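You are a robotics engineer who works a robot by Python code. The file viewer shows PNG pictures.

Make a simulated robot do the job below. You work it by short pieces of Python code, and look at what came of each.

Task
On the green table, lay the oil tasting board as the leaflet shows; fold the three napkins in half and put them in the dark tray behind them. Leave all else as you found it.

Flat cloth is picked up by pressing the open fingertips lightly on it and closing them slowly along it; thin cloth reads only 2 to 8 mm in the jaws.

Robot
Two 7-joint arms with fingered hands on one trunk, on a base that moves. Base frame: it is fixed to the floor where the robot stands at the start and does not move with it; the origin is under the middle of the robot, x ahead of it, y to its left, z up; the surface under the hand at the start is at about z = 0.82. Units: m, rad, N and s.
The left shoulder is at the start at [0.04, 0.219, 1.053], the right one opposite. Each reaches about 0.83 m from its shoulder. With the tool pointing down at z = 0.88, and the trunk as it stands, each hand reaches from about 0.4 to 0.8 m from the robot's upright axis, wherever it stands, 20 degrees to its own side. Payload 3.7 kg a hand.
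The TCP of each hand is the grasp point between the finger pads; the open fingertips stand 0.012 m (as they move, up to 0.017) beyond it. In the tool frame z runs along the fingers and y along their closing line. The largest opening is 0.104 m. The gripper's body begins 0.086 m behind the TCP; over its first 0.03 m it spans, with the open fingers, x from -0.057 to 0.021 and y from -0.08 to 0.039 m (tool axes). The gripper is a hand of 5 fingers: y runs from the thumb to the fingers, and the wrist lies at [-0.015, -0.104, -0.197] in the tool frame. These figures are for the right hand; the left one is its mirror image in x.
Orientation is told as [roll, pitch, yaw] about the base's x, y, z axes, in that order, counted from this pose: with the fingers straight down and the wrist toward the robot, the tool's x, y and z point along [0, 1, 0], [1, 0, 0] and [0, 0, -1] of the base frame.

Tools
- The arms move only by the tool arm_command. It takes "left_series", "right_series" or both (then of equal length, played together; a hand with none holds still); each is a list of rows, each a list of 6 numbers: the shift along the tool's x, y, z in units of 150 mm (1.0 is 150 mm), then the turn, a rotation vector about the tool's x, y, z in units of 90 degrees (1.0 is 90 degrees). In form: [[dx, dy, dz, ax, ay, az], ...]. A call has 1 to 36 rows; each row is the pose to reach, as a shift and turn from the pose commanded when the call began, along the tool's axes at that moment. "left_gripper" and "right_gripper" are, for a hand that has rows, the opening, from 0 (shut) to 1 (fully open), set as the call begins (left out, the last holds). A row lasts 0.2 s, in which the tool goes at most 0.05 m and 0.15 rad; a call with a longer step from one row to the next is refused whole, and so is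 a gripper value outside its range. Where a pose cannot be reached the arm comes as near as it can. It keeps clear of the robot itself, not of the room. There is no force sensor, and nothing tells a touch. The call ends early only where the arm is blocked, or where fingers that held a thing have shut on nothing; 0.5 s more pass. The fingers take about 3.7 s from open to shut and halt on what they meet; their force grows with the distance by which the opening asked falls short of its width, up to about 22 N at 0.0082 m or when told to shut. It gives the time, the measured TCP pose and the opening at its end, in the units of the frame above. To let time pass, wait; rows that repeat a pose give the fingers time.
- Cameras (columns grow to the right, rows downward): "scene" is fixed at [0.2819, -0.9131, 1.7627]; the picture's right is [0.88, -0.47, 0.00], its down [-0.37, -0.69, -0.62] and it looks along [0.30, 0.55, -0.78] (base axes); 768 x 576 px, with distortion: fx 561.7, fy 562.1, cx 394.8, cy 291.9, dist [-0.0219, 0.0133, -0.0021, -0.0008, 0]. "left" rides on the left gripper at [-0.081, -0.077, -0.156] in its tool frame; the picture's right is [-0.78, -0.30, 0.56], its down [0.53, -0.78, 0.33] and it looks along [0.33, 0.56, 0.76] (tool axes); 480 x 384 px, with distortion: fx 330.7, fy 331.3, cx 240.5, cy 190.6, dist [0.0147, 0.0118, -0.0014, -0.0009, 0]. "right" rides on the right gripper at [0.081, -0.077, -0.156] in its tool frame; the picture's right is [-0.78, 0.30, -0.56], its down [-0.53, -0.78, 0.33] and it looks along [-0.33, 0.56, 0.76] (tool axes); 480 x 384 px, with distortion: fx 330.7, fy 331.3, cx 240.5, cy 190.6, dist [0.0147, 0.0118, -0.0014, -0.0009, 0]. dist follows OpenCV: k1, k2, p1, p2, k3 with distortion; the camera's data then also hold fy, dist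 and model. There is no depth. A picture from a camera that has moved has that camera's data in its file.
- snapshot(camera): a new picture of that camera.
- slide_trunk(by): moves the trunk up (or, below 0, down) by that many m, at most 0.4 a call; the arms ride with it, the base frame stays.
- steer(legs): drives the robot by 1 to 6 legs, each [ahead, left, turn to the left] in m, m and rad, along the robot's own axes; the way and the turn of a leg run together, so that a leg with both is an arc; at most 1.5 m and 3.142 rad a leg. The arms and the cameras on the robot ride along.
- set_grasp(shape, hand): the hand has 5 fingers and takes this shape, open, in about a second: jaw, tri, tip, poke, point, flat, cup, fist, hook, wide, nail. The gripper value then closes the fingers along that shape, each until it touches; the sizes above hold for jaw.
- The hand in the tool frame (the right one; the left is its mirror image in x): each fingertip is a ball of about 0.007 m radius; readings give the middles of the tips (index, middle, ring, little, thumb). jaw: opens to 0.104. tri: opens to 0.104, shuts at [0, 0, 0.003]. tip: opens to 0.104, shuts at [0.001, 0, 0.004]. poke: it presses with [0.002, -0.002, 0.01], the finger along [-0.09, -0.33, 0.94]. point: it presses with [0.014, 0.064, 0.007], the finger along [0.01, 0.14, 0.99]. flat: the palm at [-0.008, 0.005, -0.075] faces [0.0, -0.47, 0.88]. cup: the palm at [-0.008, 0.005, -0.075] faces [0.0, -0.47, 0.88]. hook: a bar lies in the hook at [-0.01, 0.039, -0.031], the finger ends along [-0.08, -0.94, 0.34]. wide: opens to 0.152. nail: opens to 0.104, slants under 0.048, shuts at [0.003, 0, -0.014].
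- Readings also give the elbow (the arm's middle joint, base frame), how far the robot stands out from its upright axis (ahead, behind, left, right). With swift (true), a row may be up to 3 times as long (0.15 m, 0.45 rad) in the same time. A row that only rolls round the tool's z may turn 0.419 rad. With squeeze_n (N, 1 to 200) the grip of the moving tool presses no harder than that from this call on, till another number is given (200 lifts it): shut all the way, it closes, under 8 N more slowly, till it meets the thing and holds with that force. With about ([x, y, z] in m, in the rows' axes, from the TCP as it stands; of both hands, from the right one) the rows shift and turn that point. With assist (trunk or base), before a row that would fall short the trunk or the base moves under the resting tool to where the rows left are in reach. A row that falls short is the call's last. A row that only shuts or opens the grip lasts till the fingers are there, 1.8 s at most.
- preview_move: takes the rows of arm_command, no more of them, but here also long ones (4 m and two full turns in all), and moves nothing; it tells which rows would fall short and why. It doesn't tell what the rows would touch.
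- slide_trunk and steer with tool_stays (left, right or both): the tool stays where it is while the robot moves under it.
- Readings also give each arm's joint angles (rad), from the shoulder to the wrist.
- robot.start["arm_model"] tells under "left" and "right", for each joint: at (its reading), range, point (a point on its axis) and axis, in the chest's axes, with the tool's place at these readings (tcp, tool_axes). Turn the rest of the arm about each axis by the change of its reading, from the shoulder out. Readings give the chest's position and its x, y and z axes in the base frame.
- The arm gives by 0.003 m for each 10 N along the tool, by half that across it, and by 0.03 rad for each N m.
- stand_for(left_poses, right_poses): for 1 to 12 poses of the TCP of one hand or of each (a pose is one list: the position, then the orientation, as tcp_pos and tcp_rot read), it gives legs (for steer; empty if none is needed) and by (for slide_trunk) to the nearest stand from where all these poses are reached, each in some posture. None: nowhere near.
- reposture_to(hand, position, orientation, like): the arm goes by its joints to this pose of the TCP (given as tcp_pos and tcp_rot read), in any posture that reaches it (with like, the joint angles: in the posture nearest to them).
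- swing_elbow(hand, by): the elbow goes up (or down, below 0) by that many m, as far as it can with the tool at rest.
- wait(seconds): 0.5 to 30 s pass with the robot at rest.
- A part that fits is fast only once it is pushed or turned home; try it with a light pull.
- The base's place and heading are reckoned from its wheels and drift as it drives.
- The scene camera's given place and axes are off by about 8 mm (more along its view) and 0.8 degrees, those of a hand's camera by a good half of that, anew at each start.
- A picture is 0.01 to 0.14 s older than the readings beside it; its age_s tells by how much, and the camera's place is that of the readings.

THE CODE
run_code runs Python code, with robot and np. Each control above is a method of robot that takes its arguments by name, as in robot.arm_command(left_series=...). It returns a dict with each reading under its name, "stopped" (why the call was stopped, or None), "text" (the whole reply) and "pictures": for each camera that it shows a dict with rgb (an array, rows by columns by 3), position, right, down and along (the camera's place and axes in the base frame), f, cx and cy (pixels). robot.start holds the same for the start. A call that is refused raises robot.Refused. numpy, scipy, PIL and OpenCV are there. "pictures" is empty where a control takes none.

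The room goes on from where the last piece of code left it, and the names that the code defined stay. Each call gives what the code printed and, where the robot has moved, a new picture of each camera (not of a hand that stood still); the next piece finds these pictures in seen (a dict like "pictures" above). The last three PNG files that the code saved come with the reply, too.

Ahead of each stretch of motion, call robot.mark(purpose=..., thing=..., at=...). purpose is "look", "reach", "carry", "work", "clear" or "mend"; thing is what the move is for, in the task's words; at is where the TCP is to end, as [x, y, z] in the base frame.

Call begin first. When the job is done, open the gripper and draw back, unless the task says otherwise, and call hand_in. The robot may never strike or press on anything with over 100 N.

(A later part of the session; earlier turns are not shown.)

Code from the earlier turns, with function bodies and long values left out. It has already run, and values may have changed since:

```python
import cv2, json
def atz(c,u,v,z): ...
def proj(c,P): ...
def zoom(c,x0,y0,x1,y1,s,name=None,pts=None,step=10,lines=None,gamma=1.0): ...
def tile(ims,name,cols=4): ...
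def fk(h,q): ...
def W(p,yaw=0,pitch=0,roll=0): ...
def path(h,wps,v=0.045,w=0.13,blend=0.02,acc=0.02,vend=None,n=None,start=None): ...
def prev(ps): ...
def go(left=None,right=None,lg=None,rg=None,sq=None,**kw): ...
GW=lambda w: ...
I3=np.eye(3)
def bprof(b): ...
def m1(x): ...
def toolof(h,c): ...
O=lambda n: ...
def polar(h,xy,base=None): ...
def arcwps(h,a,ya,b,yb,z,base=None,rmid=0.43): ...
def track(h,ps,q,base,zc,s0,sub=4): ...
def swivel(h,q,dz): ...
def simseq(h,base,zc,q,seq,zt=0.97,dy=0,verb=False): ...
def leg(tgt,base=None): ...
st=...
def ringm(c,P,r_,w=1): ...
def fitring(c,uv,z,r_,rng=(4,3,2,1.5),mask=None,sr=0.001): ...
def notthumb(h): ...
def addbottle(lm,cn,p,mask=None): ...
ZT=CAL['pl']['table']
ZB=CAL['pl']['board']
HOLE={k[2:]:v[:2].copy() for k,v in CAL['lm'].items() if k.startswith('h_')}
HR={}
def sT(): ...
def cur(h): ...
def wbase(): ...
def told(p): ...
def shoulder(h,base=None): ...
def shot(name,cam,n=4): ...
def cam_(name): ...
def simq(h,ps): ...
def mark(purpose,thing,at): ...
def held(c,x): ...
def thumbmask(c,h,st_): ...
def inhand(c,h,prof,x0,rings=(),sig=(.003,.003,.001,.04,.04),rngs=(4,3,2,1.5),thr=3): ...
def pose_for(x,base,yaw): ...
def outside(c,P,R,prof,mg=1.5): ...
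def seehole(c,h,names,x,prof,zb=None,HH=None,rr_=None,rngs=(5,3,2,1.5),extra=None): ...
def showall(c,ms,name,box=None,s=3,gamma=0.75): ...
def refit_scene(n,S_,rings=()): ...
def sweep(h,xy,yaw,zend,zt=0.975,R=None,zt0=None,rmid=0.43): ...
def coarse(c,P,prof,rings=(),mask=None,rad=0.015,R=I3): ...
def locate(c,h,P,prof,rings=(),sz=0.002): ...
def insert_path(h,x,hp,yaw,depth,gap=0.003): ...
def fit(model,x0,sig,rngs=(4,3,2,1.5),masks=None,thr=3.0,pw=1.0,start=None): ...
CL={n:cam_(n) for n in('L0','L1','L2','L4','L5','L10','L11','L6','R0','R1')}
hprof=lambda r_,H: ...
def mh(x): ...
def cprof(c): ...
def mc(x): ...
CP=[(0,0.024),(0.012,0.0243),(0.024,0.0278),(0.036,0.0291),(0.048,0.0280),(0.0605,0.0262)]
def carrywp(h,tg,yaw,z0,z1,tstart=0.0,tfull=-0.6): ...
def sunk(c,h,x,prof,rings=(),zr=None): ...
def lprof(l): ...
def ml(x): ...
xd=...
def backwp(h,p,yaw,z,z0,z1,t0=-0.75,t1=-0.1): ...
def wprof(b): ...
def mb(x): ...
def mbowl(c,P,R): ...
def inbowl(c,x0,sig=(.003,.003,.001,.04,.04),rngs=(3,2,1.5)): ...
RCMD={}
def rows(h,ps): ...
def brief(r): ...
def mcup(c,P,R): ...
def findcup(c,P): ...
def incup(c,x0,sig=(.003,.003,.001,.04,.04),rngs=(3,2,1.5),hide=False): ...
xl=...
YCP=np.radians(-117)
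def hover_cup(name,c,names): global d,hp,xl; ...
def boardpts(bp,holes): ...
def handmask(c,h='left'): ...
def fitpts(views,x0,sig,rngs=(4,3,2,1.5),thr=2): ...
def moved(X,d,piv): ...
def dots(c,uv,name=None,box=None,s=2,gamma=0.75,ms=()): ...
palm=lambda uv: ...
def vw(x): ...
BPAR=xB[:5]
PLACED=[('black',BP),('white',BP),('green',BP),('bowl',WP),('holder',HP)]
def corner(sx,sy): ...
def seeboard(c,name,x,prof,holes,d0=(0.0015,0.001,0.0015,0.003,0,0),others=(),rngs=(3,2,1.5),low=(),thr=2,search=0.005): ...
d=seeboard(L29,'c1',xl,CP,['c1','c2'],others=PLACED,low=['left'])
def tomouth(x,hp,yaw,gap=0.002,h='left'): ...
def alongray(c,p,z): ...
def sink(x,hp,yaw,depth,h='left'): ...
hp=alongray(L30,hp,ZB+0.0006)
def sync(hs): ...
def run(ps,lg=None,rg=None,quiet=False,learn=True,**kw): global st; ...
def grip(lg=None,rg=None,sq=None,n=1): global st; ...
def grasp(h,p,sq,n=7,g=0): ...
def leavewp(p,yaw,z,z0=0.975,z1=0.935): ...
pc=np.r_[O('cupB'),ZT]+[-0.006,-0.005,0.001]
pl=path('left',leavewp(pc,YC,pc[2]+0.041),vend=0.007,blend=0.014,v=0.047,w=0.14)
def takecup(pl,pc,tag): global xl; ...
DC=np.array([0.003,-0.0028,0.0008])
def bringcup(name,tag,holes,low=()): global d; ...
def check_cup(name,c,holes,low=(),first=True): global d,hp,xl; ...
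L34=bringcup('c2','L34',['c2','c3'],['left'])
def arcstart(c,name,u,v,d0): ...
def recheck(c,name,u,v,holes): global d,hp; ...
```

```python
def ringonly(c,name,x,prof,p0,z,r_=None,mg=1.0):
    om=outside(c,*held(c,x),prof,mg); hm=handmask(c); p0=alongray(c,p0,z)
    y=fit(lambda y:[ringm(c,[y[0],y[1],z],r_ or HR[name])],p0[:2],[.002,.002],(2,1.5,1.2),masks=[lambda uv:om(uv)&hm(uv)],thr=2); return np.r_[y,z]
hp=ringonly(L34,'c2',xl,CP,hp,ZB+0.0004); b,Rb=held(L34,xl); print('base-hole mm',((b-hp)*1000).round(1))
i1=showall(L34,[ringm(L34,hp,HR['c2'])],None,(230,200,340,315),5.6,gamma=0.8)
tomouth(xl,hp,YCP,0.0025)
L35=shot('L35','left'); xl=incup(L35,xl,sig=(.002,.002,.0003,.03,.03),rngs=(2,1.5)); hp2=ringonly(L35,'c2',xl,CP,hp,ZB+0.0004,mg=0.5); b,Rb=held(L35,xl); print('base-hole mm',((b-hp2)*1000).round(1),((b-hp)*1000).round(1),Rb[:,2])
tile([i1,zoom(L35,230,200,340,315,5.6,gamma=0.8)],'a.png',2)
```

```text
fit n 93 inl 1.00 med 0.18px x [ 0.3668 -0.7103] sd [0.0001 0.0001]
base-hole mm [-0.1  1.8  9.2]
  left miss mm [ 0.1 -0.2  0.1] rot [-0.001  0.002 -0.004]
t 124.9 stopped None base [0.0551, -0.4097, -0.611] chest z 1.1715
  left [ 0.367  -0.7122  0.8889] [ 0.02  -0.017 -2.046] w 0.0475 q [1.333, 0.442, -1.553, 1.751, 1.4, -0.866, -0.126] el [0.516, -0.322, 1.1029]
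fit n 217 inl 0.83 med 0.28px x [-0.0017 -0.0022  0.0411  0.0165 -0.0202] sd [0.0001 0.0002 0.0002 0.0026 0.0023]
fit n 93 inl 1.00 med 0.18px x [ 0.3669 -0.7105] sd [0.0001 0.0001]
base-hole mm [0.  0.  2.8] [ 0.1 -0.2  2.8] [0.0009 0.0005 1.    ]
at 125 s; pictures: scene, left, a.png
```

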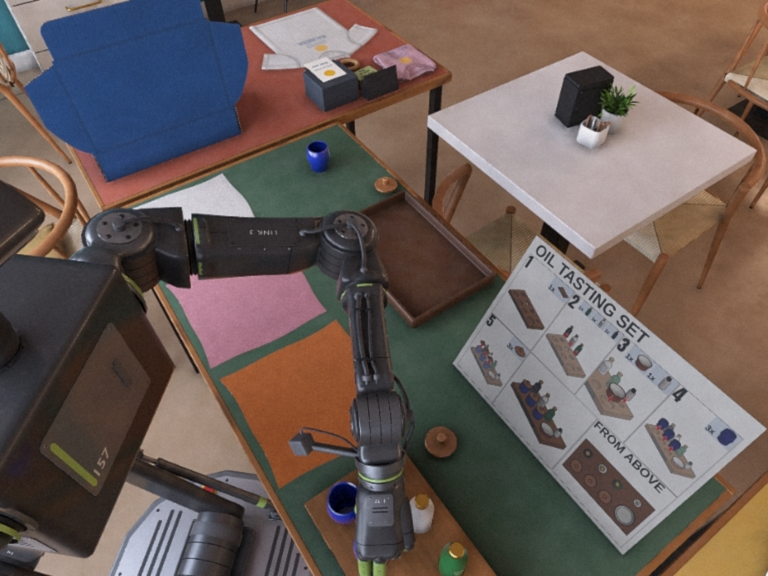

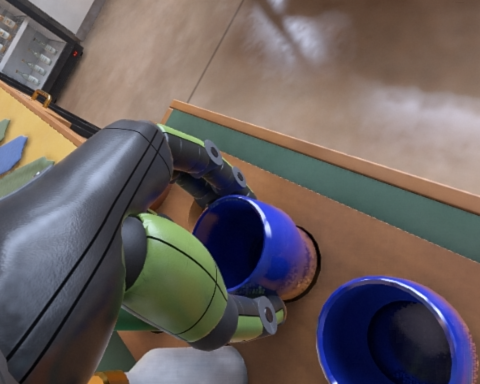

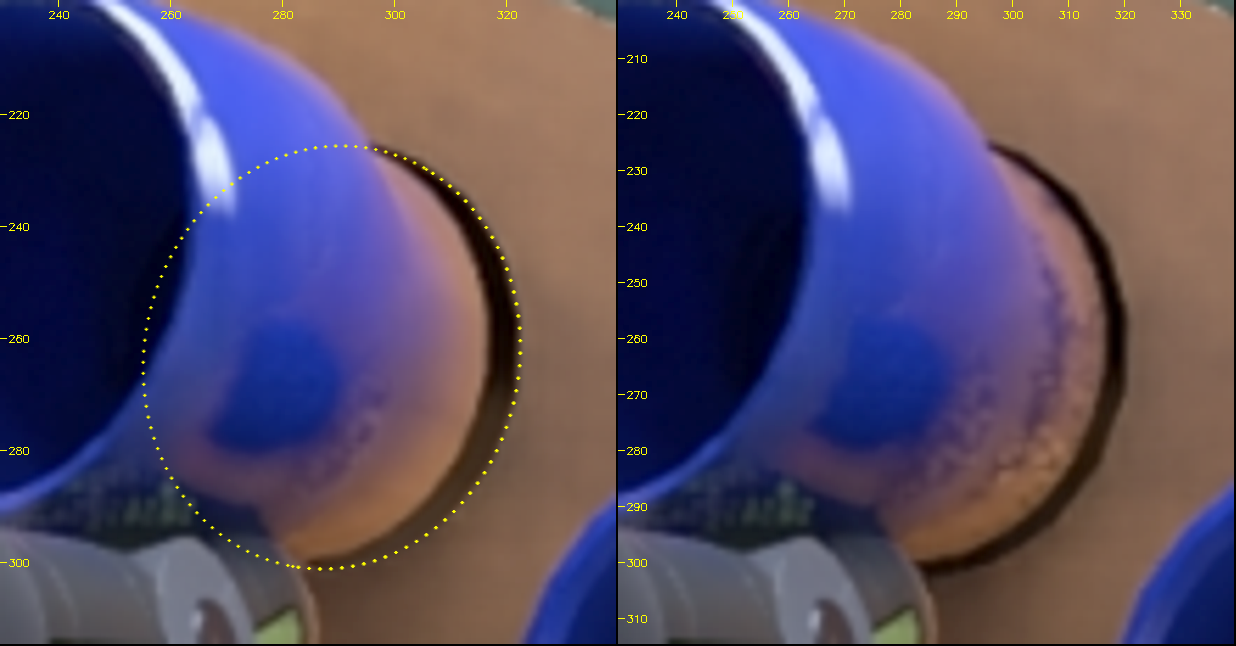

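```python
def setcup(name,hp,tag):
    sink(xl,hp,YCP,0.0125); c=shot(tag+'s','left'); b,Rb=held(c,xl); print('base-hole mm',((b-hp)*1000).round(1))
    x=fit(lambda y:mcup(c,y,I3),b,[.002,.002,.002],(3,2,1.5),masks=[lambda uv:thumbmask(c,'left',st)(uv)&(uv[:,0]<298),thumbmask(c,'left',st)],thr=2); print('seen cup-hole mm',((x-hp)*1000).round(1))
    if x[2]-hp[2]>-0.009 or np.linalg.norm((x-hp)[:2])>0.003: return False
    mark('clear','blue cup',cur('left')[0]); grip(lg=GW(0.068)); c=shot(tag+'o','left')
    x=fit(lambda y:mcup(c,y,I3),x,[.002,.002,.002],(3,2,1.5),masks=[lambda uv:thumbmask(c,'left',st)(uv)&(uv[:,0]<298),thumbmask(c,'left',st)],thr=2); print('released cup-hole mm',((x-hp)*1000).round(1))
    showall(c,mcup(c,x,I3),'b.png',(170,170,380,340),3); PLACED.append((name,CP)); return True
if setcup('c2',hp2,'L36'):
    pc=np.r_[O('cupA'),ZT]+[-0.006,-0.006,0.0005]; YC=0.78
    pl=path('left',leavewp(pc,YC,pc[2]+0.041),vend=0.007,blend=0.014,v=0.047,w=0.14); T=simq('left',pl); print(np.array([p for p,R in pl])[[0,1,2,3,4,5,6,-7,-6,-5,-4,-3,-2,-1]])
    takecup(pl,pc,'L37')
```

```text
left miss mm [ 0.  -0.4  1.2] rot [-0.001  0.003 -0.002]
t 126.3 stopped None base [0.0551, -0.4097, -0.611] chest z 1.1716
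  left [ 0.367  -0.7126  0.8749] [ 0.019 -0.018 -2.045] w 0.0475 q [1.307, 0.438, -1.564, 1.733, 1.381, -0.845, -0.138] el [0.5138, -0.3221, 1.0951]
base-hole mm [ -0.   -0.4 -11.3]
fit n 182 inl 0.85 med 0.43px x [ 0.3671 -0.7109  0.8342] sd [0.0001 0.0004 0.0005]
seen cup-hole mm [  0.2  -0.4 -10.8]
t 127.6 stopped None base [0.0551, -0.4097, -0.611] chest z 1.1715
  left [ 0.3668 -0.7126  0.8737] [ 0.019 -0.018 -2.046] w 0.0706 q [1.306, 0.438, -1.564, 1.733, 1.379, -0.845, -0.138] el [0.5138, -0.3221, 1.0951]
left [[-0.0088, 0.0422, 0.0039], [0.0079, 0.0422, 0.0047], [0.0248, -0.0066, -0.056], [0.0359, -0.008, -0.0627], [0.0005, -0.0435, 0.0034]]
fit n 205 inl 0.79 med 0.49px x [ 0.3668 -0.7115  0.8335] sd [0.0001 0.0003 0.0004]
released cup-hole mm [ -0.1  -1.  -11.6]
sim left n 31 err 0.0002 min elbow z 1.10 lim 0.35 end [ 1.47  1.85 -2.01  0.97  1.44 -0.61  0.77] [0.34 0.03 1.17]
[[ 0.3668 -0.7126  0.8855]
 [ 0.3668 -0.7126  0.9166]
 [ 0.3678 -0.7112  0.9621]
 [ 0.3909 -0.6776  0.975 ]
 [ 0.4188 -0.6407  0.975 ]
 [ 0.4501 -0.6111  0.975 ]
 [ 0.4806 -0.5824  0.975 ]
 [ 0.6542  0.1342  0.935 ]
 [ 0.6663  0.1709  0.9348]
 [ 0.6737  0.1934  0.919 ]
 [ 0.674   0.1944  0.894 ]
 [ 0.674   0.1944  0.8758]
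 [ 0.674   0.1944  0.8645]
 [ 0.674   0.1944  0.8599]]
preview 31 rows: ['every row is in reach']
  left miss mm [-0.6 -0.2  0.2] rot [ 0.003 -0.004 -0.007]
t 134.9 stopped None base [0.0551, -0.4097, -0.611] chest z 1.172
  left [0.6734 0.1942 0.8601] [-0.001 -0.005  0.773] w 0.0864 q [1.435, 1.85, -2.0, 0.979, 1.449, -0.593, 0.784] el [0.3349, 0.041, 1.174]
fit n 220 inl 0.89 med 0.27px x [0.6727 0.1944 0.8188] sd [0.0001 0.0002 0.0003]
in tool [ 0.0007 -0.0006  0.0413]
  left miss mm [0.3 0.1 0.4] rot [ 0.003 -0.003 -0.007]
t 138.0 stopped None base [0.0551, -0.4097, -0.611] chest z 1.172
  left [0.6736 0.1951 0.8602] [-0.    -0.005  0.773] w 0.0475 q [1.438, 1.847, -2.002, 0.972, 1.456, -0.592, 0.775] el [0.3349, 0.041, 1.174]
[[-0.009, 0.0294, 0.0042], [0.0074, 0.0299, 0.0045], [0.0246, -0.0047, -0.065], [0.0367, -0.006, -0.07], [-0.0001, -0.0348, 0.0031]]
fit n 182 inl 0.92 med 0.24px x [ 0.0011 -0.001   0.0412  0.0045  0.0042] sd [0.0002 0.0003 0.0004 0.0036 0.0031]
at 138 s; pictures: scene, left, b.png, a.png
```

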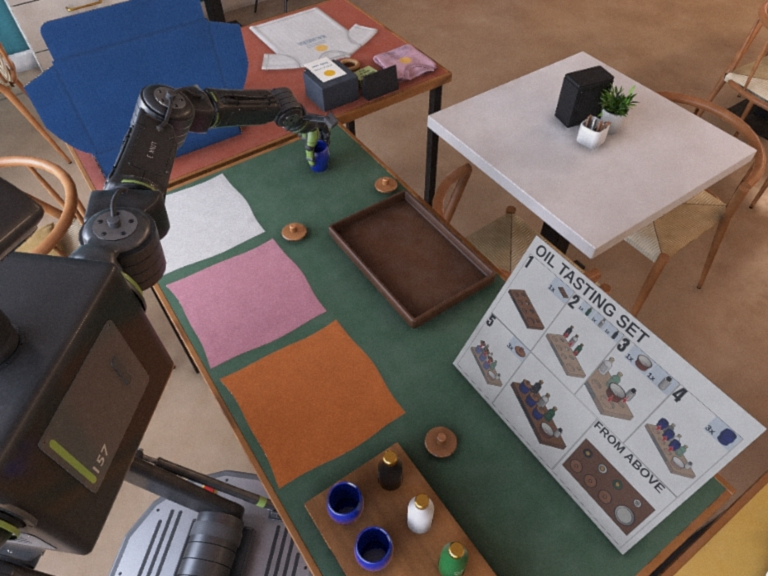

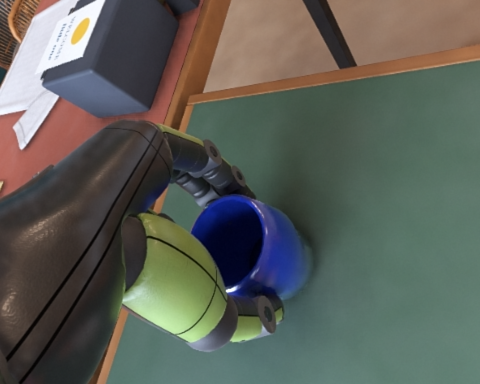

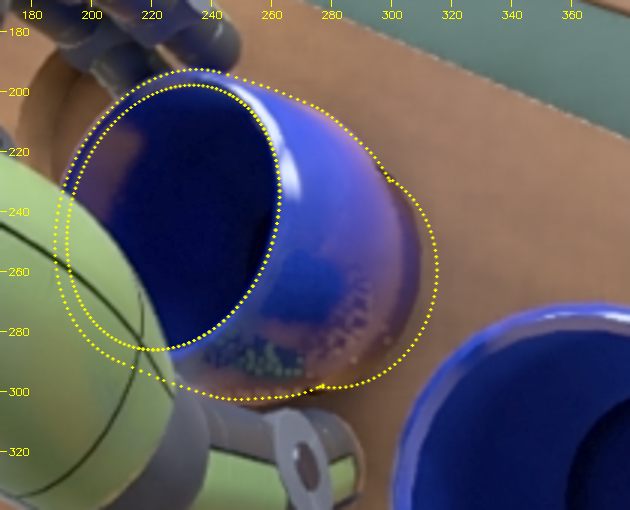

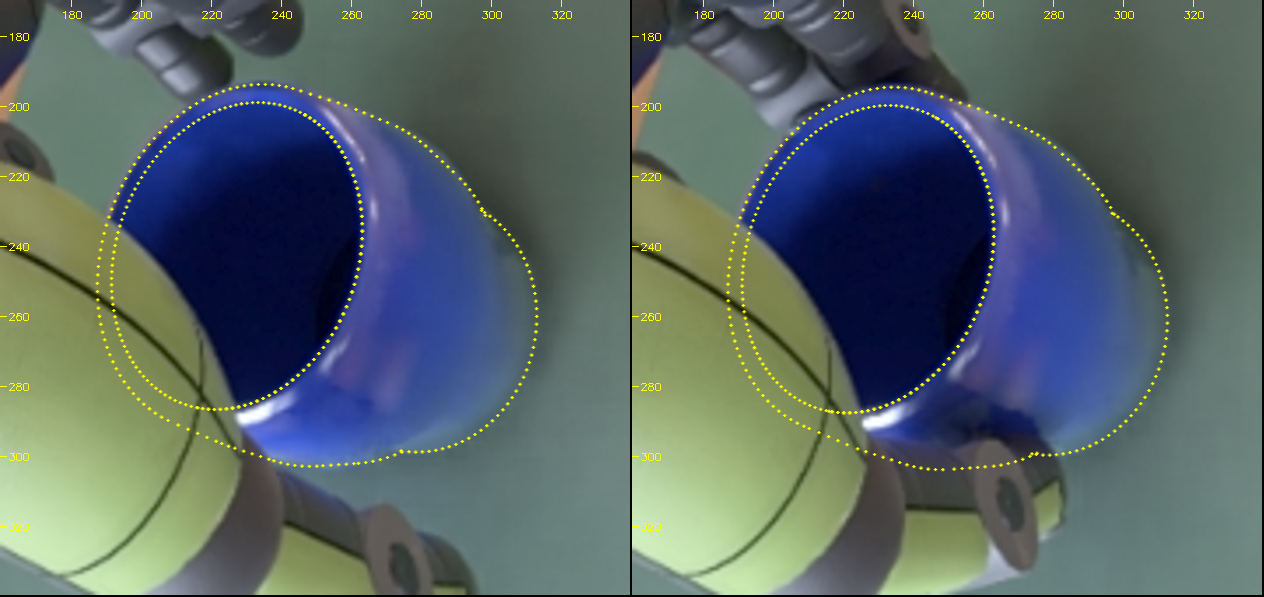

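```python
DC=np.array([0.0022,-0.0026,0.0004])
L38=bringcup('c3','L38',['c3'])
```

```text
sim left n 32 err 0.0002 min elbow z 1.09 lim 0.35 end [ 1.29  0.18 -1.43  1.36  1.48 -0.96 -0.32] [ 0.48 -0.41  1.09]
[[ 0.4177 -0.6756  1.003 ]
 [ 0.4002 -0.7188  1.003 ]
 [ 0.3846 -0.7616  1.0029]
 [ 0.3742 -0.7902  0.9864]
 [ 0.3739 -0.7911  0.9542]
 [ 0.3739 -0.7911  0.9288]
 [ 0.3739 -0.7911  0.9104]
 [ 0.3739 -0.7911  0.8989]
 [ 0.3739 -0.7911  0.8942]]
preview 32 rows: ['every row is in reach']
  left miss mm [ 0.2  0.8 -0.3] rot [-0.     0.    -0.001]
t 145.6 stopped None base [0.0551, -0.4097, -0.611] chest z 1.1726
  left [ 0.3741 -0.7903  0.8939] [-0.004 -0.012 -2.043] w 0.0472 q [1.304, 0.199, -1.449, 1.382, 1.482, -0.951, -0.298] el [0.4871, -0.3931, 1.0921]
fit n 212 inl 0.89 med 0.24px x [ 0.0004 -0.0012  0.0413  0.02    0.0101] sd [0.0001 0.0002 0.0002 0.0025 0.0023]
fit n 65 inl 1.00 med 0.12px x [ 0.0032 -0.0066  0.0004 -0.0016 -0.0017 -0.    ] sd [0.0004 0.003  0.0015 0.0015 0.004  0.004 ]
base-hole mm [-1.4  5.3  7.6] axis [-0.0088 -0.0045  1.    ]
at 146 s; pictures: scene, left, a.png
```

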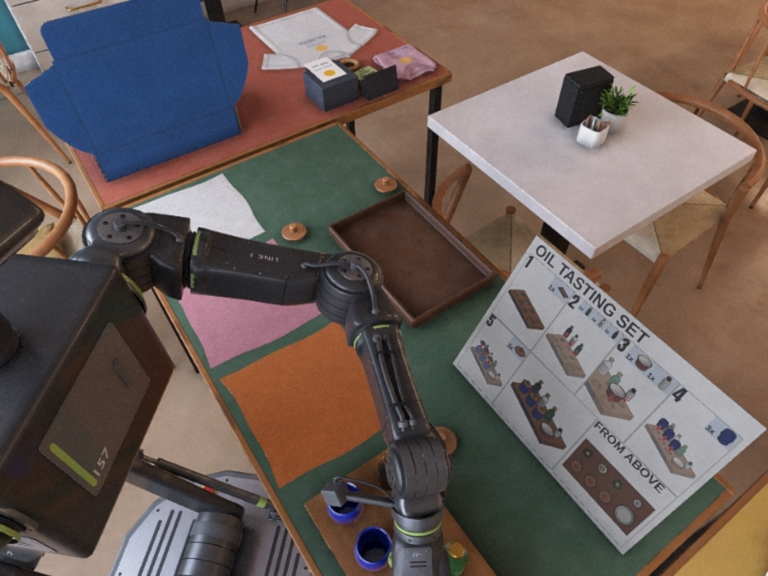

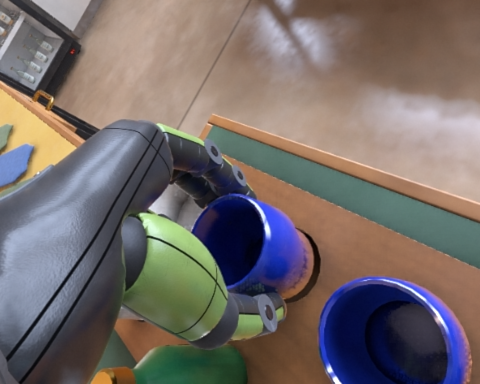

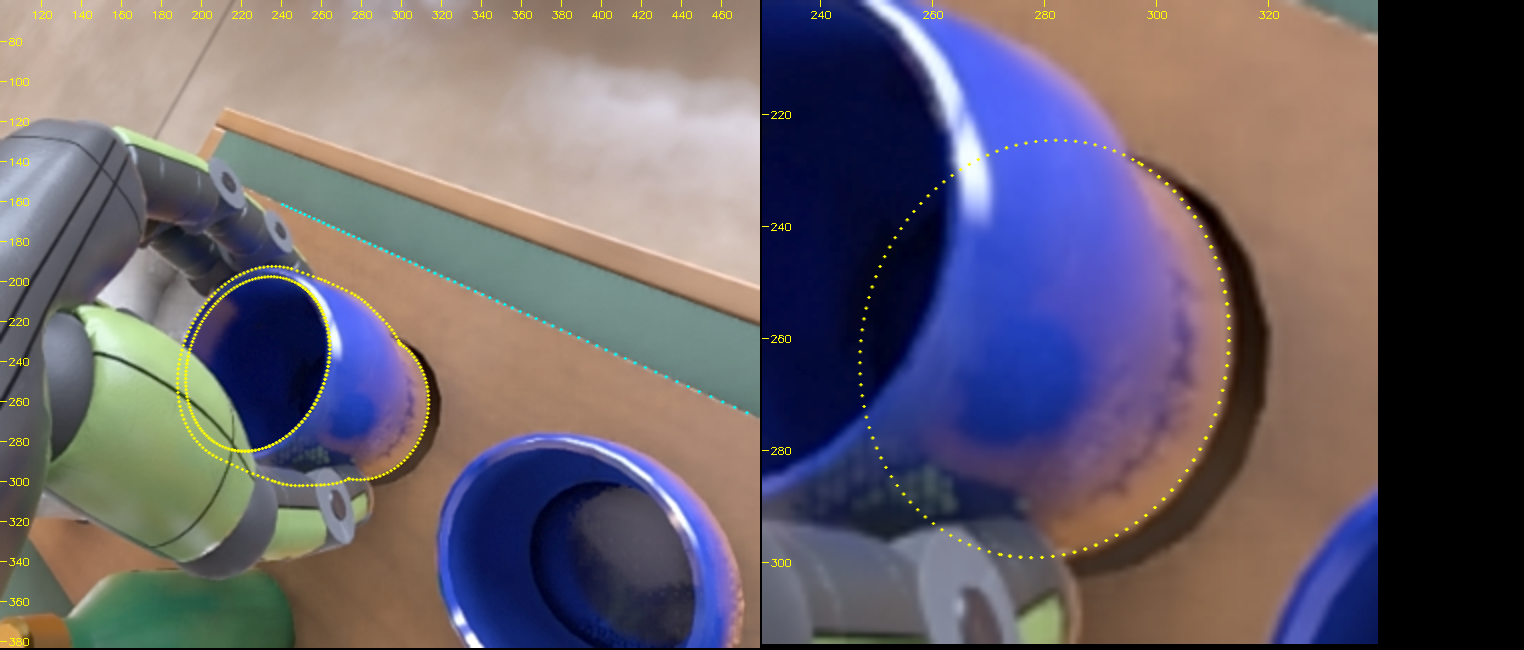

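```python
d_=arcstart(L38,'c3',320,262,np.r_[d[:2],0.0004,d[3:]])
hp=ringonly(L38,'c3',xl,CP,np.r_[HOLE['c3'],ZB]+d_[:3],ZB+0.0002); b,Rb=held(L38,xl); print('base-hole mm',((b-hp)*1000).round(1))
showall(L38,[ringm(L38,hp,HR['c3'])],'a.png',(230,200,340,315),4,gamma=0.8)
if np.linalg.norm((b-hp)[:2])<0.0025: print(setcup('c3',hp,'L39'))
```

```text
fit n 91 inl 1.00 med 0.17px x [ 0.3748 -0.79  ] sd [0.0001 0.0001]
base-hole mm [-0.2  0.2  7.8]
  left miss mm [ 0.3 -0.5  2. ] rot [-0.002  0.    -0.001]
t 147.1 stopped None base [0.0551, -0.4097, -0.611] chest z 1.1727
  left [ 0.3746 -0.791   0.8756] [-0.003 -0.013 -2.043] w 0.0472 q [1.271, 0.192, -1.457, 1.356, 1.466, -0.925, -0.321] el [0.4841, -0.3931, 1.0819]
base-hole mm [  0.3  -0.6 -10.5]
fit n 182 inl 0.84 med 0.40px x [ 0.3753 -0.7923  0.8329] sd [0.0001 0.0003 0.0005]
seen cup-hole mm [  0.5  -2.4 -11.9]
t 148.4 stopped None base [0.0551, -0.4097, -0.611] chest z 1.1726
  left [ 0.3746 -0.791   0.8734] [-0.005 -0.012 -2.043] w 0.072 q [1.267, 0.192, -1.459, 1.356, 1.464, -0.925, -0.323] el [0.4841, -0.3928, 1.0809]
left [[-0.0095, 0.0421, 0.0039], [0.0096, 0.042, 0.0033], [0.0242, -0.0067, -0.0586], [0.0368, -0.0092, -0.0645], [0.0006, -0.0423, 0.0028]]
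fit n 208 inl 0.77 med 0.49px x [ 0.3757 -0.7917  0.8335] sd [0.0001 0.0003 0.0004]
released cup-hole mm [  0.8  -1.7 -11.3]
True
at 148 s; pictures: scene, left, a.png, b.png
```

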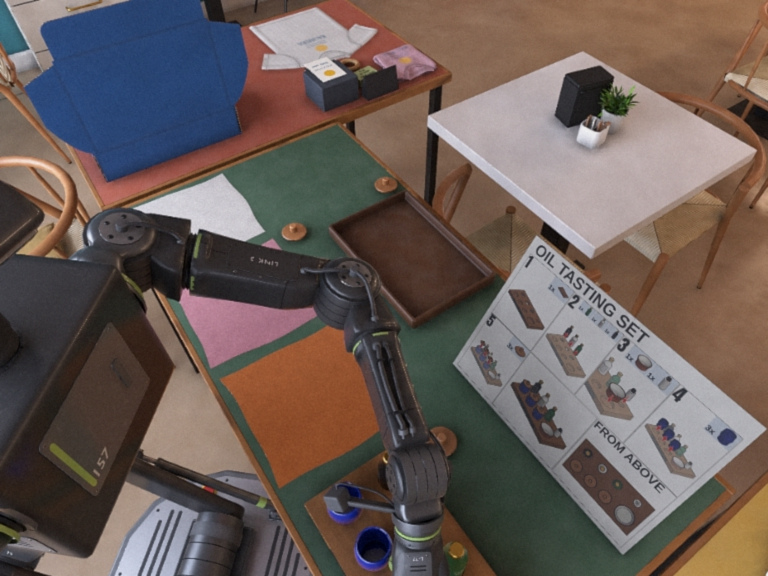

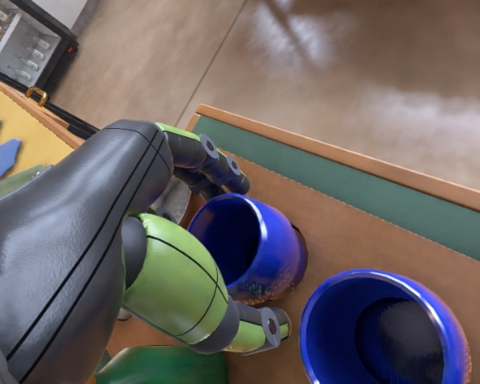

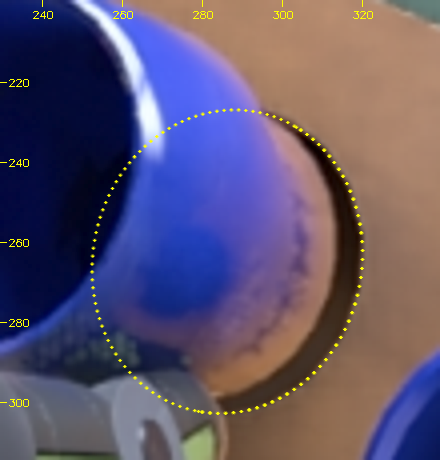

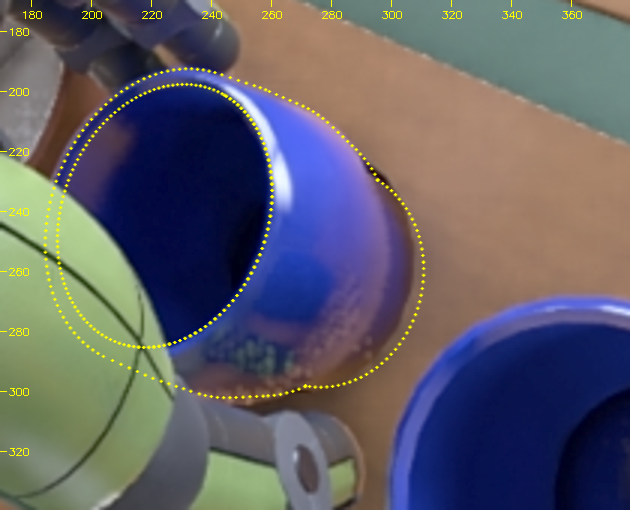

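```python
LP=lprof([0.0215,0.0075,0.0281,0.0102,0.0078,0.028]); LH=0.026
def findlid(c,P):
    tm=thumbmask(c,'left',st); p=coarse(c,P,LP,(5,),tm,rad=0.012)
    return fit(lambda y:[(c,y,I3,LP,(5,))],np.r_[p[:2],P[2]],[.004,.004,.001],(3,2,1.5),masks=[tm],thr=2)
pd=np.r_[O('lid3'),ZT]+[0,-0.001,0.001]; YL=-0.9
p0,R0_=cur('left')
pl=path('left',[(np.r_[p0[:2],0.978],R0_),W([pd[0],pd[1],0.975],YL),W(pd+[0,0,LH+0.002],YL)],vend=0.007,blend=0.014,v=0.047,w=0.14); simq('left',pl); print(np.array([p for p,R in pl]))
mark('reach','lid',pl[-1][0])
if prev({'left':pl}):
    run({'left':pl}); L40=shot('L40','left')
    x=findlid(L40,pd); print('in tool',L40['R'].T@(x-L40['tcp'])); showall(L40,[(L40,x,I3,LP,(5,))],'a.png',(170,170,340,340),4)
```

```text
sim left n 17 err 0.0002 min elbow z 1.09 lim 0.57 end [ 1.21  0.81 -1.53  1.85  0.74 -1.01  0.98] [ 0.51 -0.22  1.09]
[[ 0.3746 -0.791   0.8853]
 [ 0.3746 -0.791   0.917 ]
 [ 0.3752 -0.7904  0.9631]
 [ 0.3943 -0.7698  0.9777]
 [ 0.4161 -0.7463  0.9773]
 [ 0.4379 -0.7229  0.9769]
 [ 0.4596 -0.6995  0.9766]
 [ 0.4814 -0.6761  0.9762]
 [ 0.5031 -0.6527  0.9758]
 [ 0.5249 -0.6293  0.9755]
 [ 0.5461 -0.6065  0.9739]
 [ 0.5529 -0.5992  0.9399]
 [ 0.5529 -0.5991  0.9075]
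 [ 0.5529 -0.5991  0.8821]
 [ 0.5529 -0.5991  0.8636]
 [ 0.5529 -0.5991  0.8521]
 [ 0.5529 -0.5991  0.8474]]
preview 17 rows: ['every row is in reach']
  left miss mm [-0.9  1.2  0.5] rot [ 0.001  0.    -0.005]
t 152.5 stopped None base [0.0551, -0.4097, -0.611] chest z 1.1729
  left [ 0.552  -0.598   0.8478] [ 0.     0.001 -0.905] w 0.0716 q [1.204, 0.819, -1.522, 1.866, 0.737, -1.018, 0.979] el [0.516, -0.199, 1.0917]
fit n 138 inl 0.88 med 0.25px x [ 0.5541 -0.5978  0.8188] sd [0.0003 0.0001 0.0004]
in tool [0.0017 0.0012 0.029 ]
at 152 s; pictures: scene, left, a.png
```

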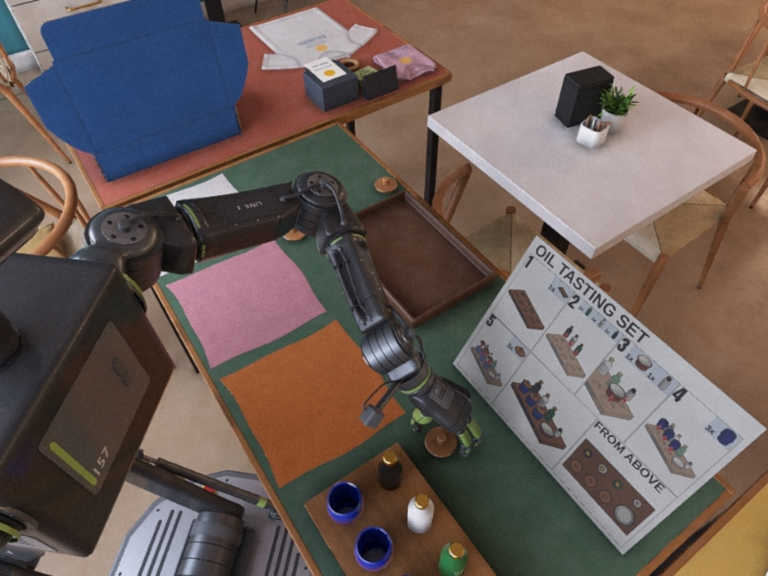

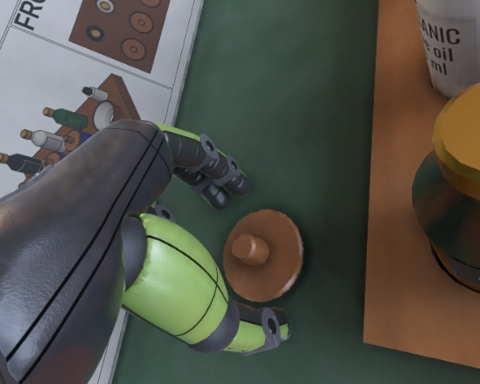

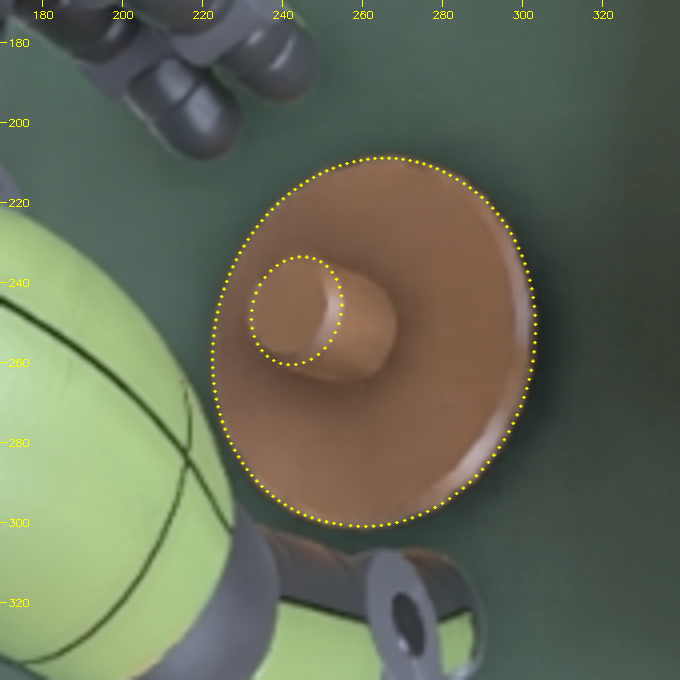

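```python
LH=0.0262
def inlid(c,x0,sig=(.003,.003,.0006,.06,.06),rngs=(4,3,2,1.5)):
    tm=thumbmask(c,'left',st); tp=[proj(c,c['tcp']+c['R']@np.array(t))[0] for t in st['left_fingertips'][:2]]
    mk=lambda uv:tm(uv)&np.all([np.linalg.norm(uv-u,axis=1)>16 for u in tp],0)&handmask(c)(uv)|((uv[:,0]>266)&tm(uv))
    return fit(lambda y:[(c,*held(c,y),LP,(5,))],x0,sig,rngs,masks=[mk],thr=2)
grasp('left',x+[0,0,LH],8,n=13)
L41=shot('L41','left'); xl=inlid(L41,[0,0,L41['tcp'][2]-x[2],0,0])
tile([zoom(L41,170,170,340,340,3.5,gamma=0.75),showall(L41,[(L41,*held(L41,xl),LP,(5,))],None,(170,170,340,340),3.5)],'a.png',2)
```

```text
left miss mm [ 0.3 -0.5 -0.1] rot [ 0.     0.    -0.006]
t 156.1 stopped None base [0.055, -0.4097, -0.611] chest z 1.1729
  left [ 0.5544 -0.5983  0.8449] [ 0.     0.001 -0.906] w 0.0288 q [1.199, 0.815, -1.522, 1.852, 0.737, -1.007, 0.972] el [0.516, -0.2, 1.09]
[[-0.0087, 0.0197, 0.0052], [0.0083, 0.0155, 0.0018], [0.0251, -0.0049, -0.0656], [0.0377, -0.0058, -0.07], [0.001, -0.0296, 0.0029]]
fit n 67 inl 0.87 med 0.17px x [ 0.0014 -0.0017  0.0261 -0.0236  0.0249] sd [0.0003 0.0003 0.0006 0.0152 0.0165]
at 156 s; pictures: scene, left, a.png
```

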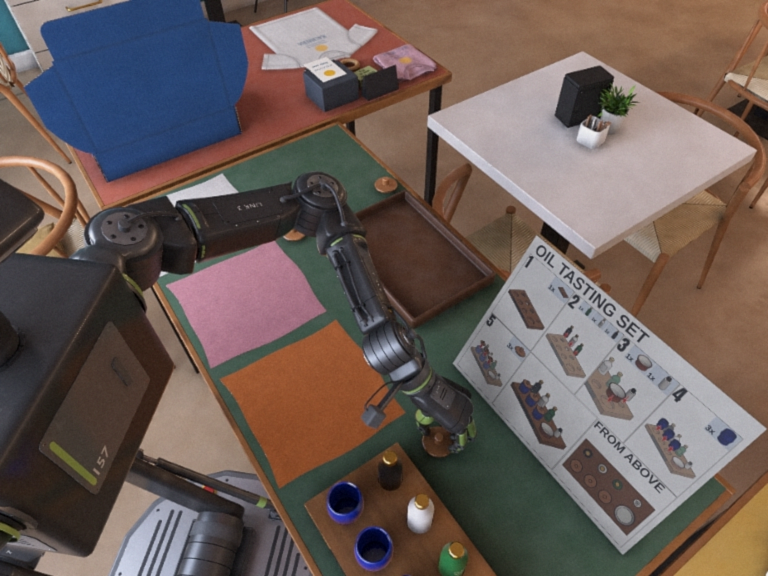

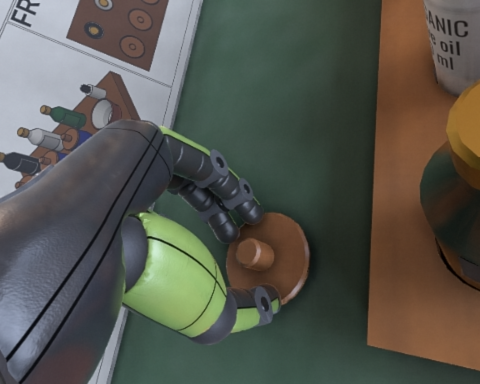

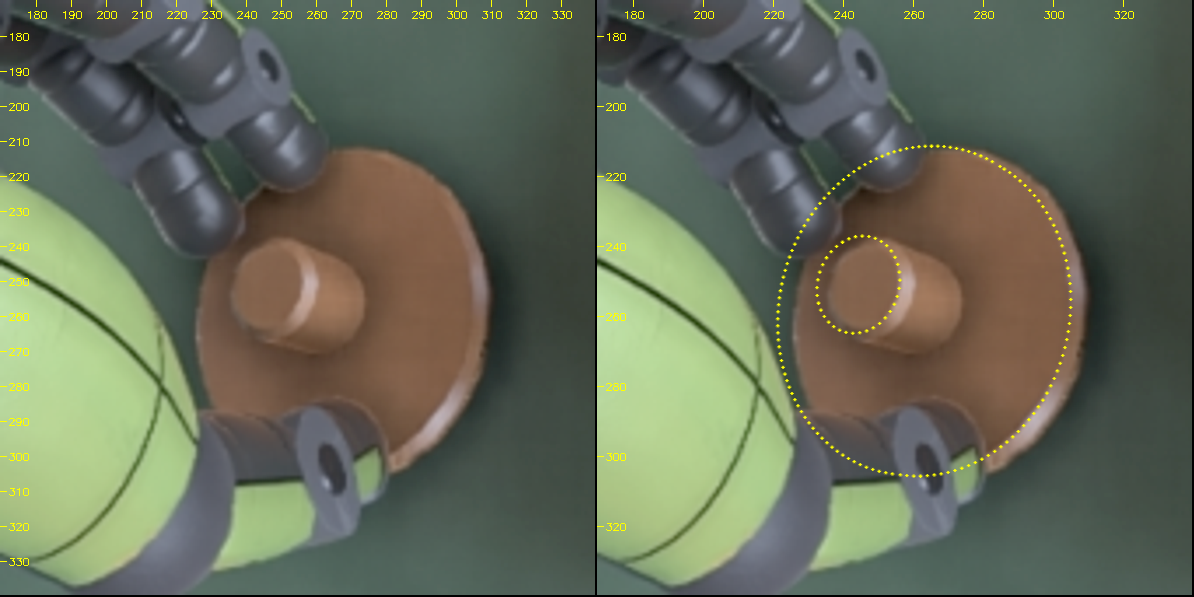

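```python
mark('mend','lid',cur('left')[0]+[0,0,0.004])
grip(lg=GW(0.05))
L42=shot('L42','left'); x=findlid(L42,x); print('in tool',L42['R'].T@(x-L42['tcp']))
LH=0.0305
x[2]=0.8188
grasp('left',x+[0,0,LH],10,n=9)
L43=shot('L43','left'); xl=inlid(L43,[0,0,L43['tcp'][2]-x[2],0,0],rngs=(6,4,3,2,1.5))
tile([zoom(L43,170,170,340,340,3.5,gamma=0.75),showall(L43,[(L43,*held(L43,xl),LP,(5,))],None,(170,170,340,340),3.5)],'a.png',2)
```

```text
t 157.2 stopped None base [0.0551, -0.4098, -0.611] chest z 1.1729
  left [ 0.5543 -0.5982  0.8442] [ 0.     0.001 -0.905] w 0.05 q [1.199, 0.815, -1.522, 1.852, 0.735, -1.007, 0.974] el [0.516, -0.2, 1.09]
left [[-0.0088, 0.0327, 0.0043], [0.0092, 0.0322, 0.0042], [0.0252, -0.0073, -0.0553], [0.0364, -0.0082, -0.0615], [-0.0004, -0.0327, 0.0025]]
fit n 138 inl 0.95 med 0.31px x [ 0.5518 -0.5977  0.8189] sd [0.0003 0.0001 0.0004]
in tool [-0.0016 -0.0019  0.0253]
  left miss mm [ 0.2 -0.2 -0.2] rot [ 0.001  0.001 -0.006]
t 159.5 stopped None base [0.0551, -0.4097, -0.611] chest z 1.1722
  left [ 0.552  -0.5979  0.8491] [ 0.     0.001 -0.906] w 0.0072 q [1.225, 0.82, -1.543, 1.869, 0.745, -1.012, 0.988] el [0.5169, -0.1989, 1.095]
[[-0.0091, 0.0086, 0.0051], [0.0109, 0.005, 0.0033], [0.0247, -0.0072, -0.0597], [0.0358, -0.007, -0.0661], [0.0001, -0.0136, 0.0036]]
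fit n 85 inl 0.92 med 0.32px x [-0.0012  0.0002  0.0295  0.0173 -0.0594] sd [0.0003 0.0003 0.0005 0.0136 0.0168]
at 159 s; pictures: scene, left, a.png
```

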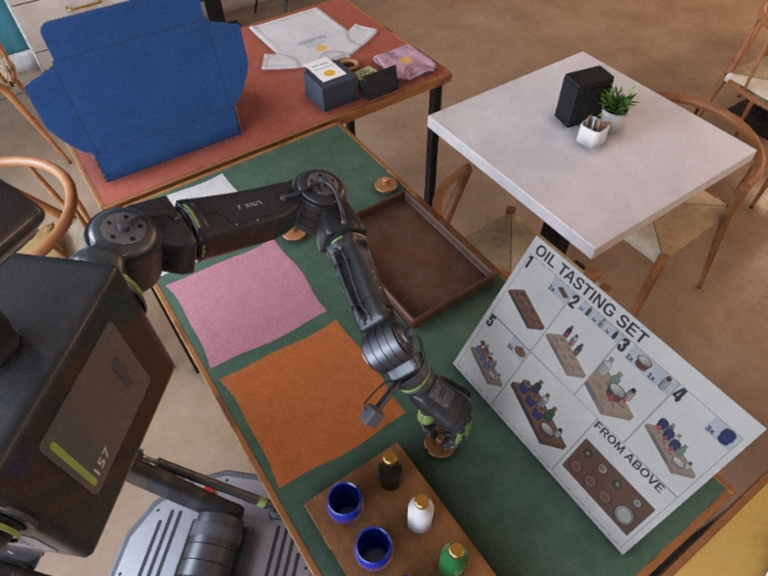

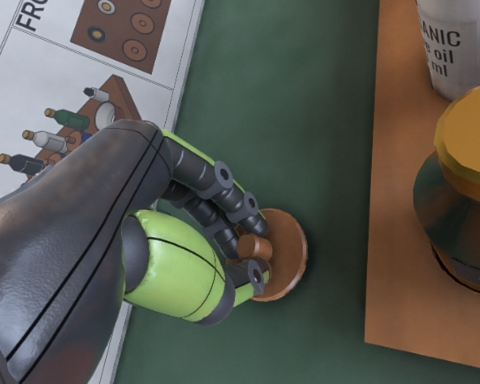

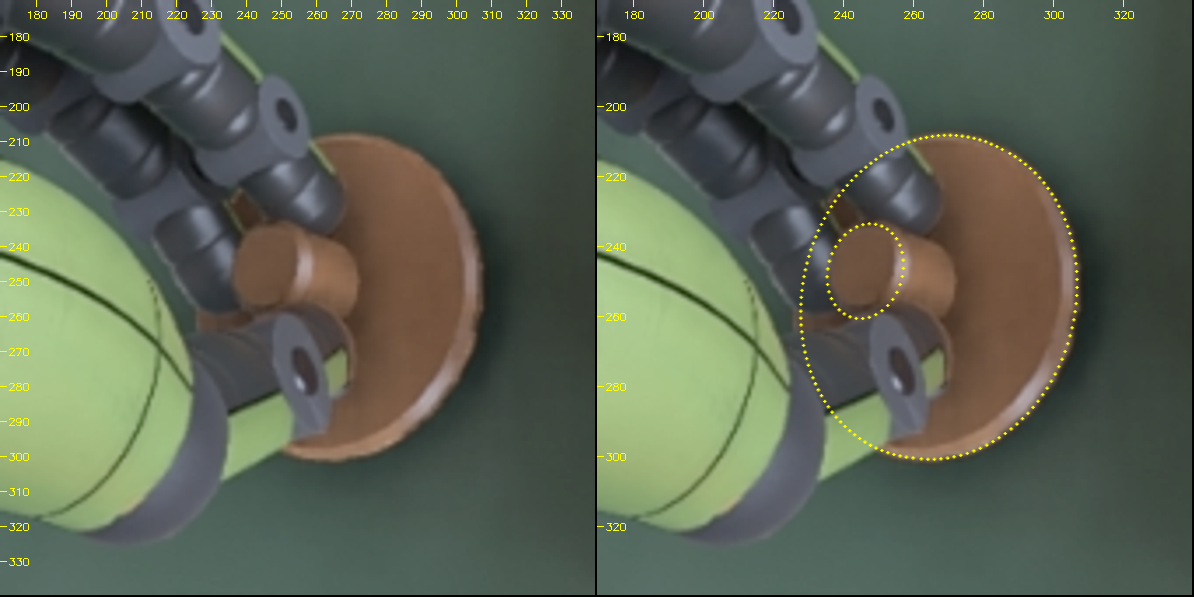

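```python
mark('carry','lid',[*HOLE['c3'],0.917])
p0,R0_=cur('left'); R0_=RCMD['left']
go(left=[(p0+[0,0,0.06],R0_)],v=0.025,acc=0.01)
L44=shot('L44','left'); xl=inlid(L44,xl,sig=(.003,.003,.002,.15,.15),rngs=(6,4,3,2,1.5)); print(st['left_fingertips'])
tile([zoom(L44,170,170,340,340,3.5,gamma=0.75),showall(L44,[(L44,*held(L44,xl),LP,(5,))],None,(170,170,340,340),3.5)],'a.png',2)
```

```text
preview 5 rows: ['every row is in reach']
  left miss mm [0.1 0.3 0.4] rot [ 0.     0.    -0.007]
t 161.1 stopped None base [0.0551, -0.4097, -0.611] chest z 1.1722
  left [ 0.5521 -0.5976  0.9095] [ 0.     0.001 -0.907] w 0.0061 q [1.325, 0.846, -1.478, 1.932, 0.88, -1.121, 0.937] el [0.522, -0.1959, 1.1199]
fit n 85 inl 0.98 med 0.13px x [-0.002  -0.0007  0.0275  0.0146 -0.0113] sd [0.0003 0.0003 0.0006 0.015  0.016 ]
[[-0.0091, 0.0086, 0.0051], [0.0074, 0.0065, 0.004], [0.0249, -0.0033, -0.0657], [0.038, -0.0054, -0.0708], [0.0001, -0.0136, 0.0036]]
at 161 s; pictures: scene, left, a.png
```

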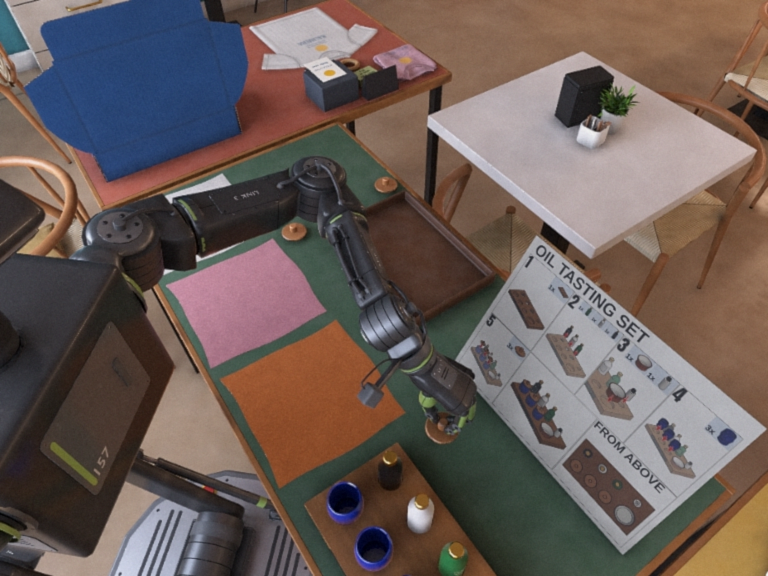

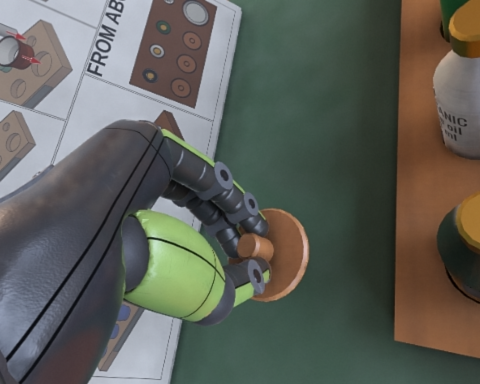

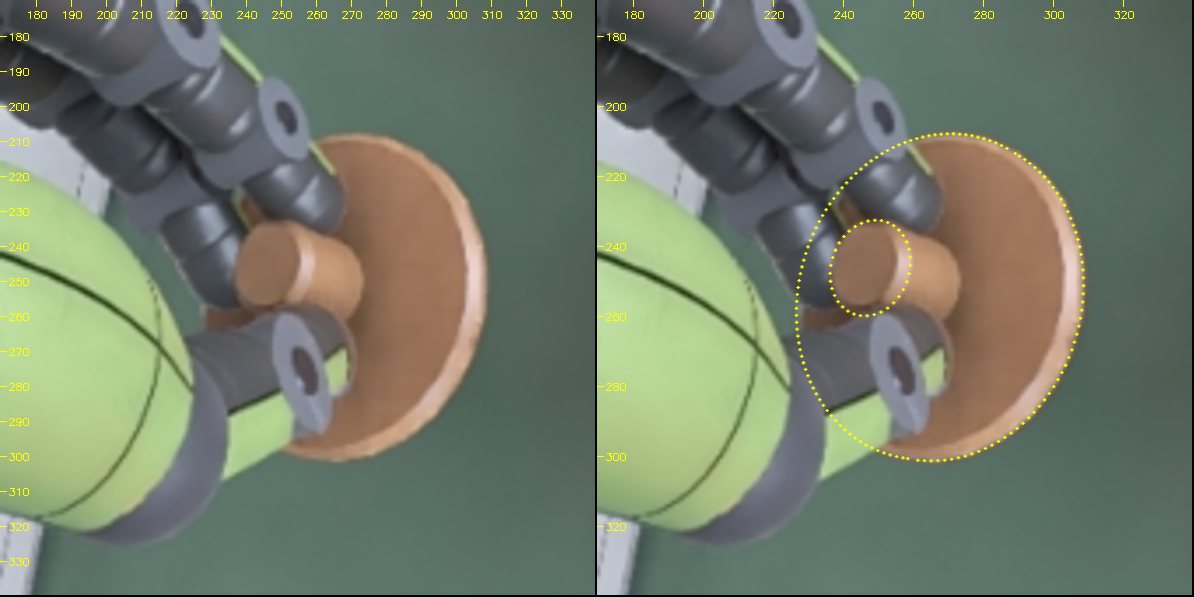

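```python
def lp2(l):
    hb,rd,ht,ch,rk,H=l[:6]; return [(0,0.0215),(hb,0.0215),(hb+0.0001,rd),(ht-ch,rd),(ht,rd-ch),(ht+0.0001,rk),(H-0.001,rk),(H,rk-0.001)]
def rg(c,P,R,h_,r_): return (c,P+R@[0,0,h_],R,[(-1e-5,r_),(0,r_)],(1,))
def mlid(c,P,R,l=None):
    l=LL if l is None else l
    return [(c,P,R,lp2(l),()),rg(c,P,R,l[5]-0.0005,l[4]-0.0002),rg(c,P,R,l[2],l[4])]
def lidmasks(c,P,R,l,grasped):
    tm=thumbmask(c,'left',st) if grasped else notthumb('left'); kt=proj(c,P+R@[0,0,l[5]])[0]; kb=proj(c,P+R@[0,0,l[2]])[0]; ax=(kb-kt)/np.linalg.norm(kb-kt)
    pg=np.float32([[215,190],[250,190],[262,205],[271,228],[262,238],[245,232],[237,243],[237,262],[250,259],[268,262],[276,280],[268,292],[252,304],[215,320]])
    free=(lambda uv:np.array([cv2.pointPolygonTest(pg,(float(a),float(b)),True)<-0.5 for a,b in uv])) if grasped else tm
    return [free,lambda uv:free(uv)&((uv-kt)@ax<3),lambda uv:free(uv)&((uv-kb)@ax>3)]
l0=[0.0075,0.0281,0.012,0.002,0.0078,0.028]; VV=[(L40,np.array([0.5541,-0.5978,0.8188])),(L42,np.array([0.5518,-0.5977,0.8188])),(CL['L4'],np.r_[xd[8:10],ZT]+xd[15:18]),(cam_('L20'),None)]
VV[3]=(VV[3][0],coarse(VV[3][0],np.r_[O('lid1'),ZT]+[-0.005,-0.004,0.001],LP,(5,)))
def mm(x): return sum([mlid(c,p+x[6+3*k:9+3*k],I3,x[:6]) for k,(c,p) in enumerate(VV)],[])
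mk=sum([lidmasks(c,p,I3,l0,False) for c,p in VV],[])
xx=fit(mm,l0+[0]*12,[.001,.001,.002,.001,.001,.002]+[.001,.001,.0006]*4,(3,2,1.5),masks=mk,thr=2); LL=xx[:6]; LP=lp2(LL); OFF1=VV[3][1]+xx[15:18]; print('lid1 in arm frame',OFF1)
def inlid(c,x0,sig=(.003,.003,.0005,.1,.1),rngs=(3,2,1.5),start=None):
    P,R=held(c,x0 if start is None else start); return fit(lambda y:mlid(c,*held(c,y)),x0,sig,rngs,masks=lidmasks(c,P,R,LL,True),thr=2,start=start)
x43=inlid(L43,[-0.0012,0,0.0303,0,0]); xl=inlid(L44,[-0.0012,0,0.0303,0,0],start=[-0.0012,0,0.0303,0,-0.06])
tile([showall(L40,mm(xx)[:3],None,(210,195,320,315),4.2),showall(VV[3][0],mm(xx)[9:],None,(320,0,430,110),4.2),showall(L44,mlid(L44,*held(L44,xl)),None,(210,195,320,315),4.2)],'a.png',3)
```

```text
fit n 646 inl 0.93 med 0.23px x [ 0.0083  0.0281  0.0134  0.0032  0.0081  0.0288 -0.0004  0.0002  0.0004 -0.0003  0.0001  0.0003  0.0001  0.     -0.0003  0.0002  0.0001 -0.0001] sd [0.0003 0.0001 0.0003 0.0002 0.0001 0.0003 0.0003 0.0001 0.0004 0.0003 0.0001 0.0004 0.0002 0.0001 0.0005 0.0004 0.0002 0.0004]
lid1 in arm frame [0.785  0.0408 0.8193]
fit n 100 inl 0.93 med 0.25px x [-0.0014  0.0003  0.03    0.0088 -0.0638] sd [0.0004 0.0004 0.0004 0.0204 0.0252]
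fit n 104 inl 0.98 med 0.13px x [-0.002  -0.0001  0.0297  0.0062 -0.045 ] sd [0.0004 0.0004 0.0004 0.0171 0.0219]
at 161 s; pictures: a.png
```

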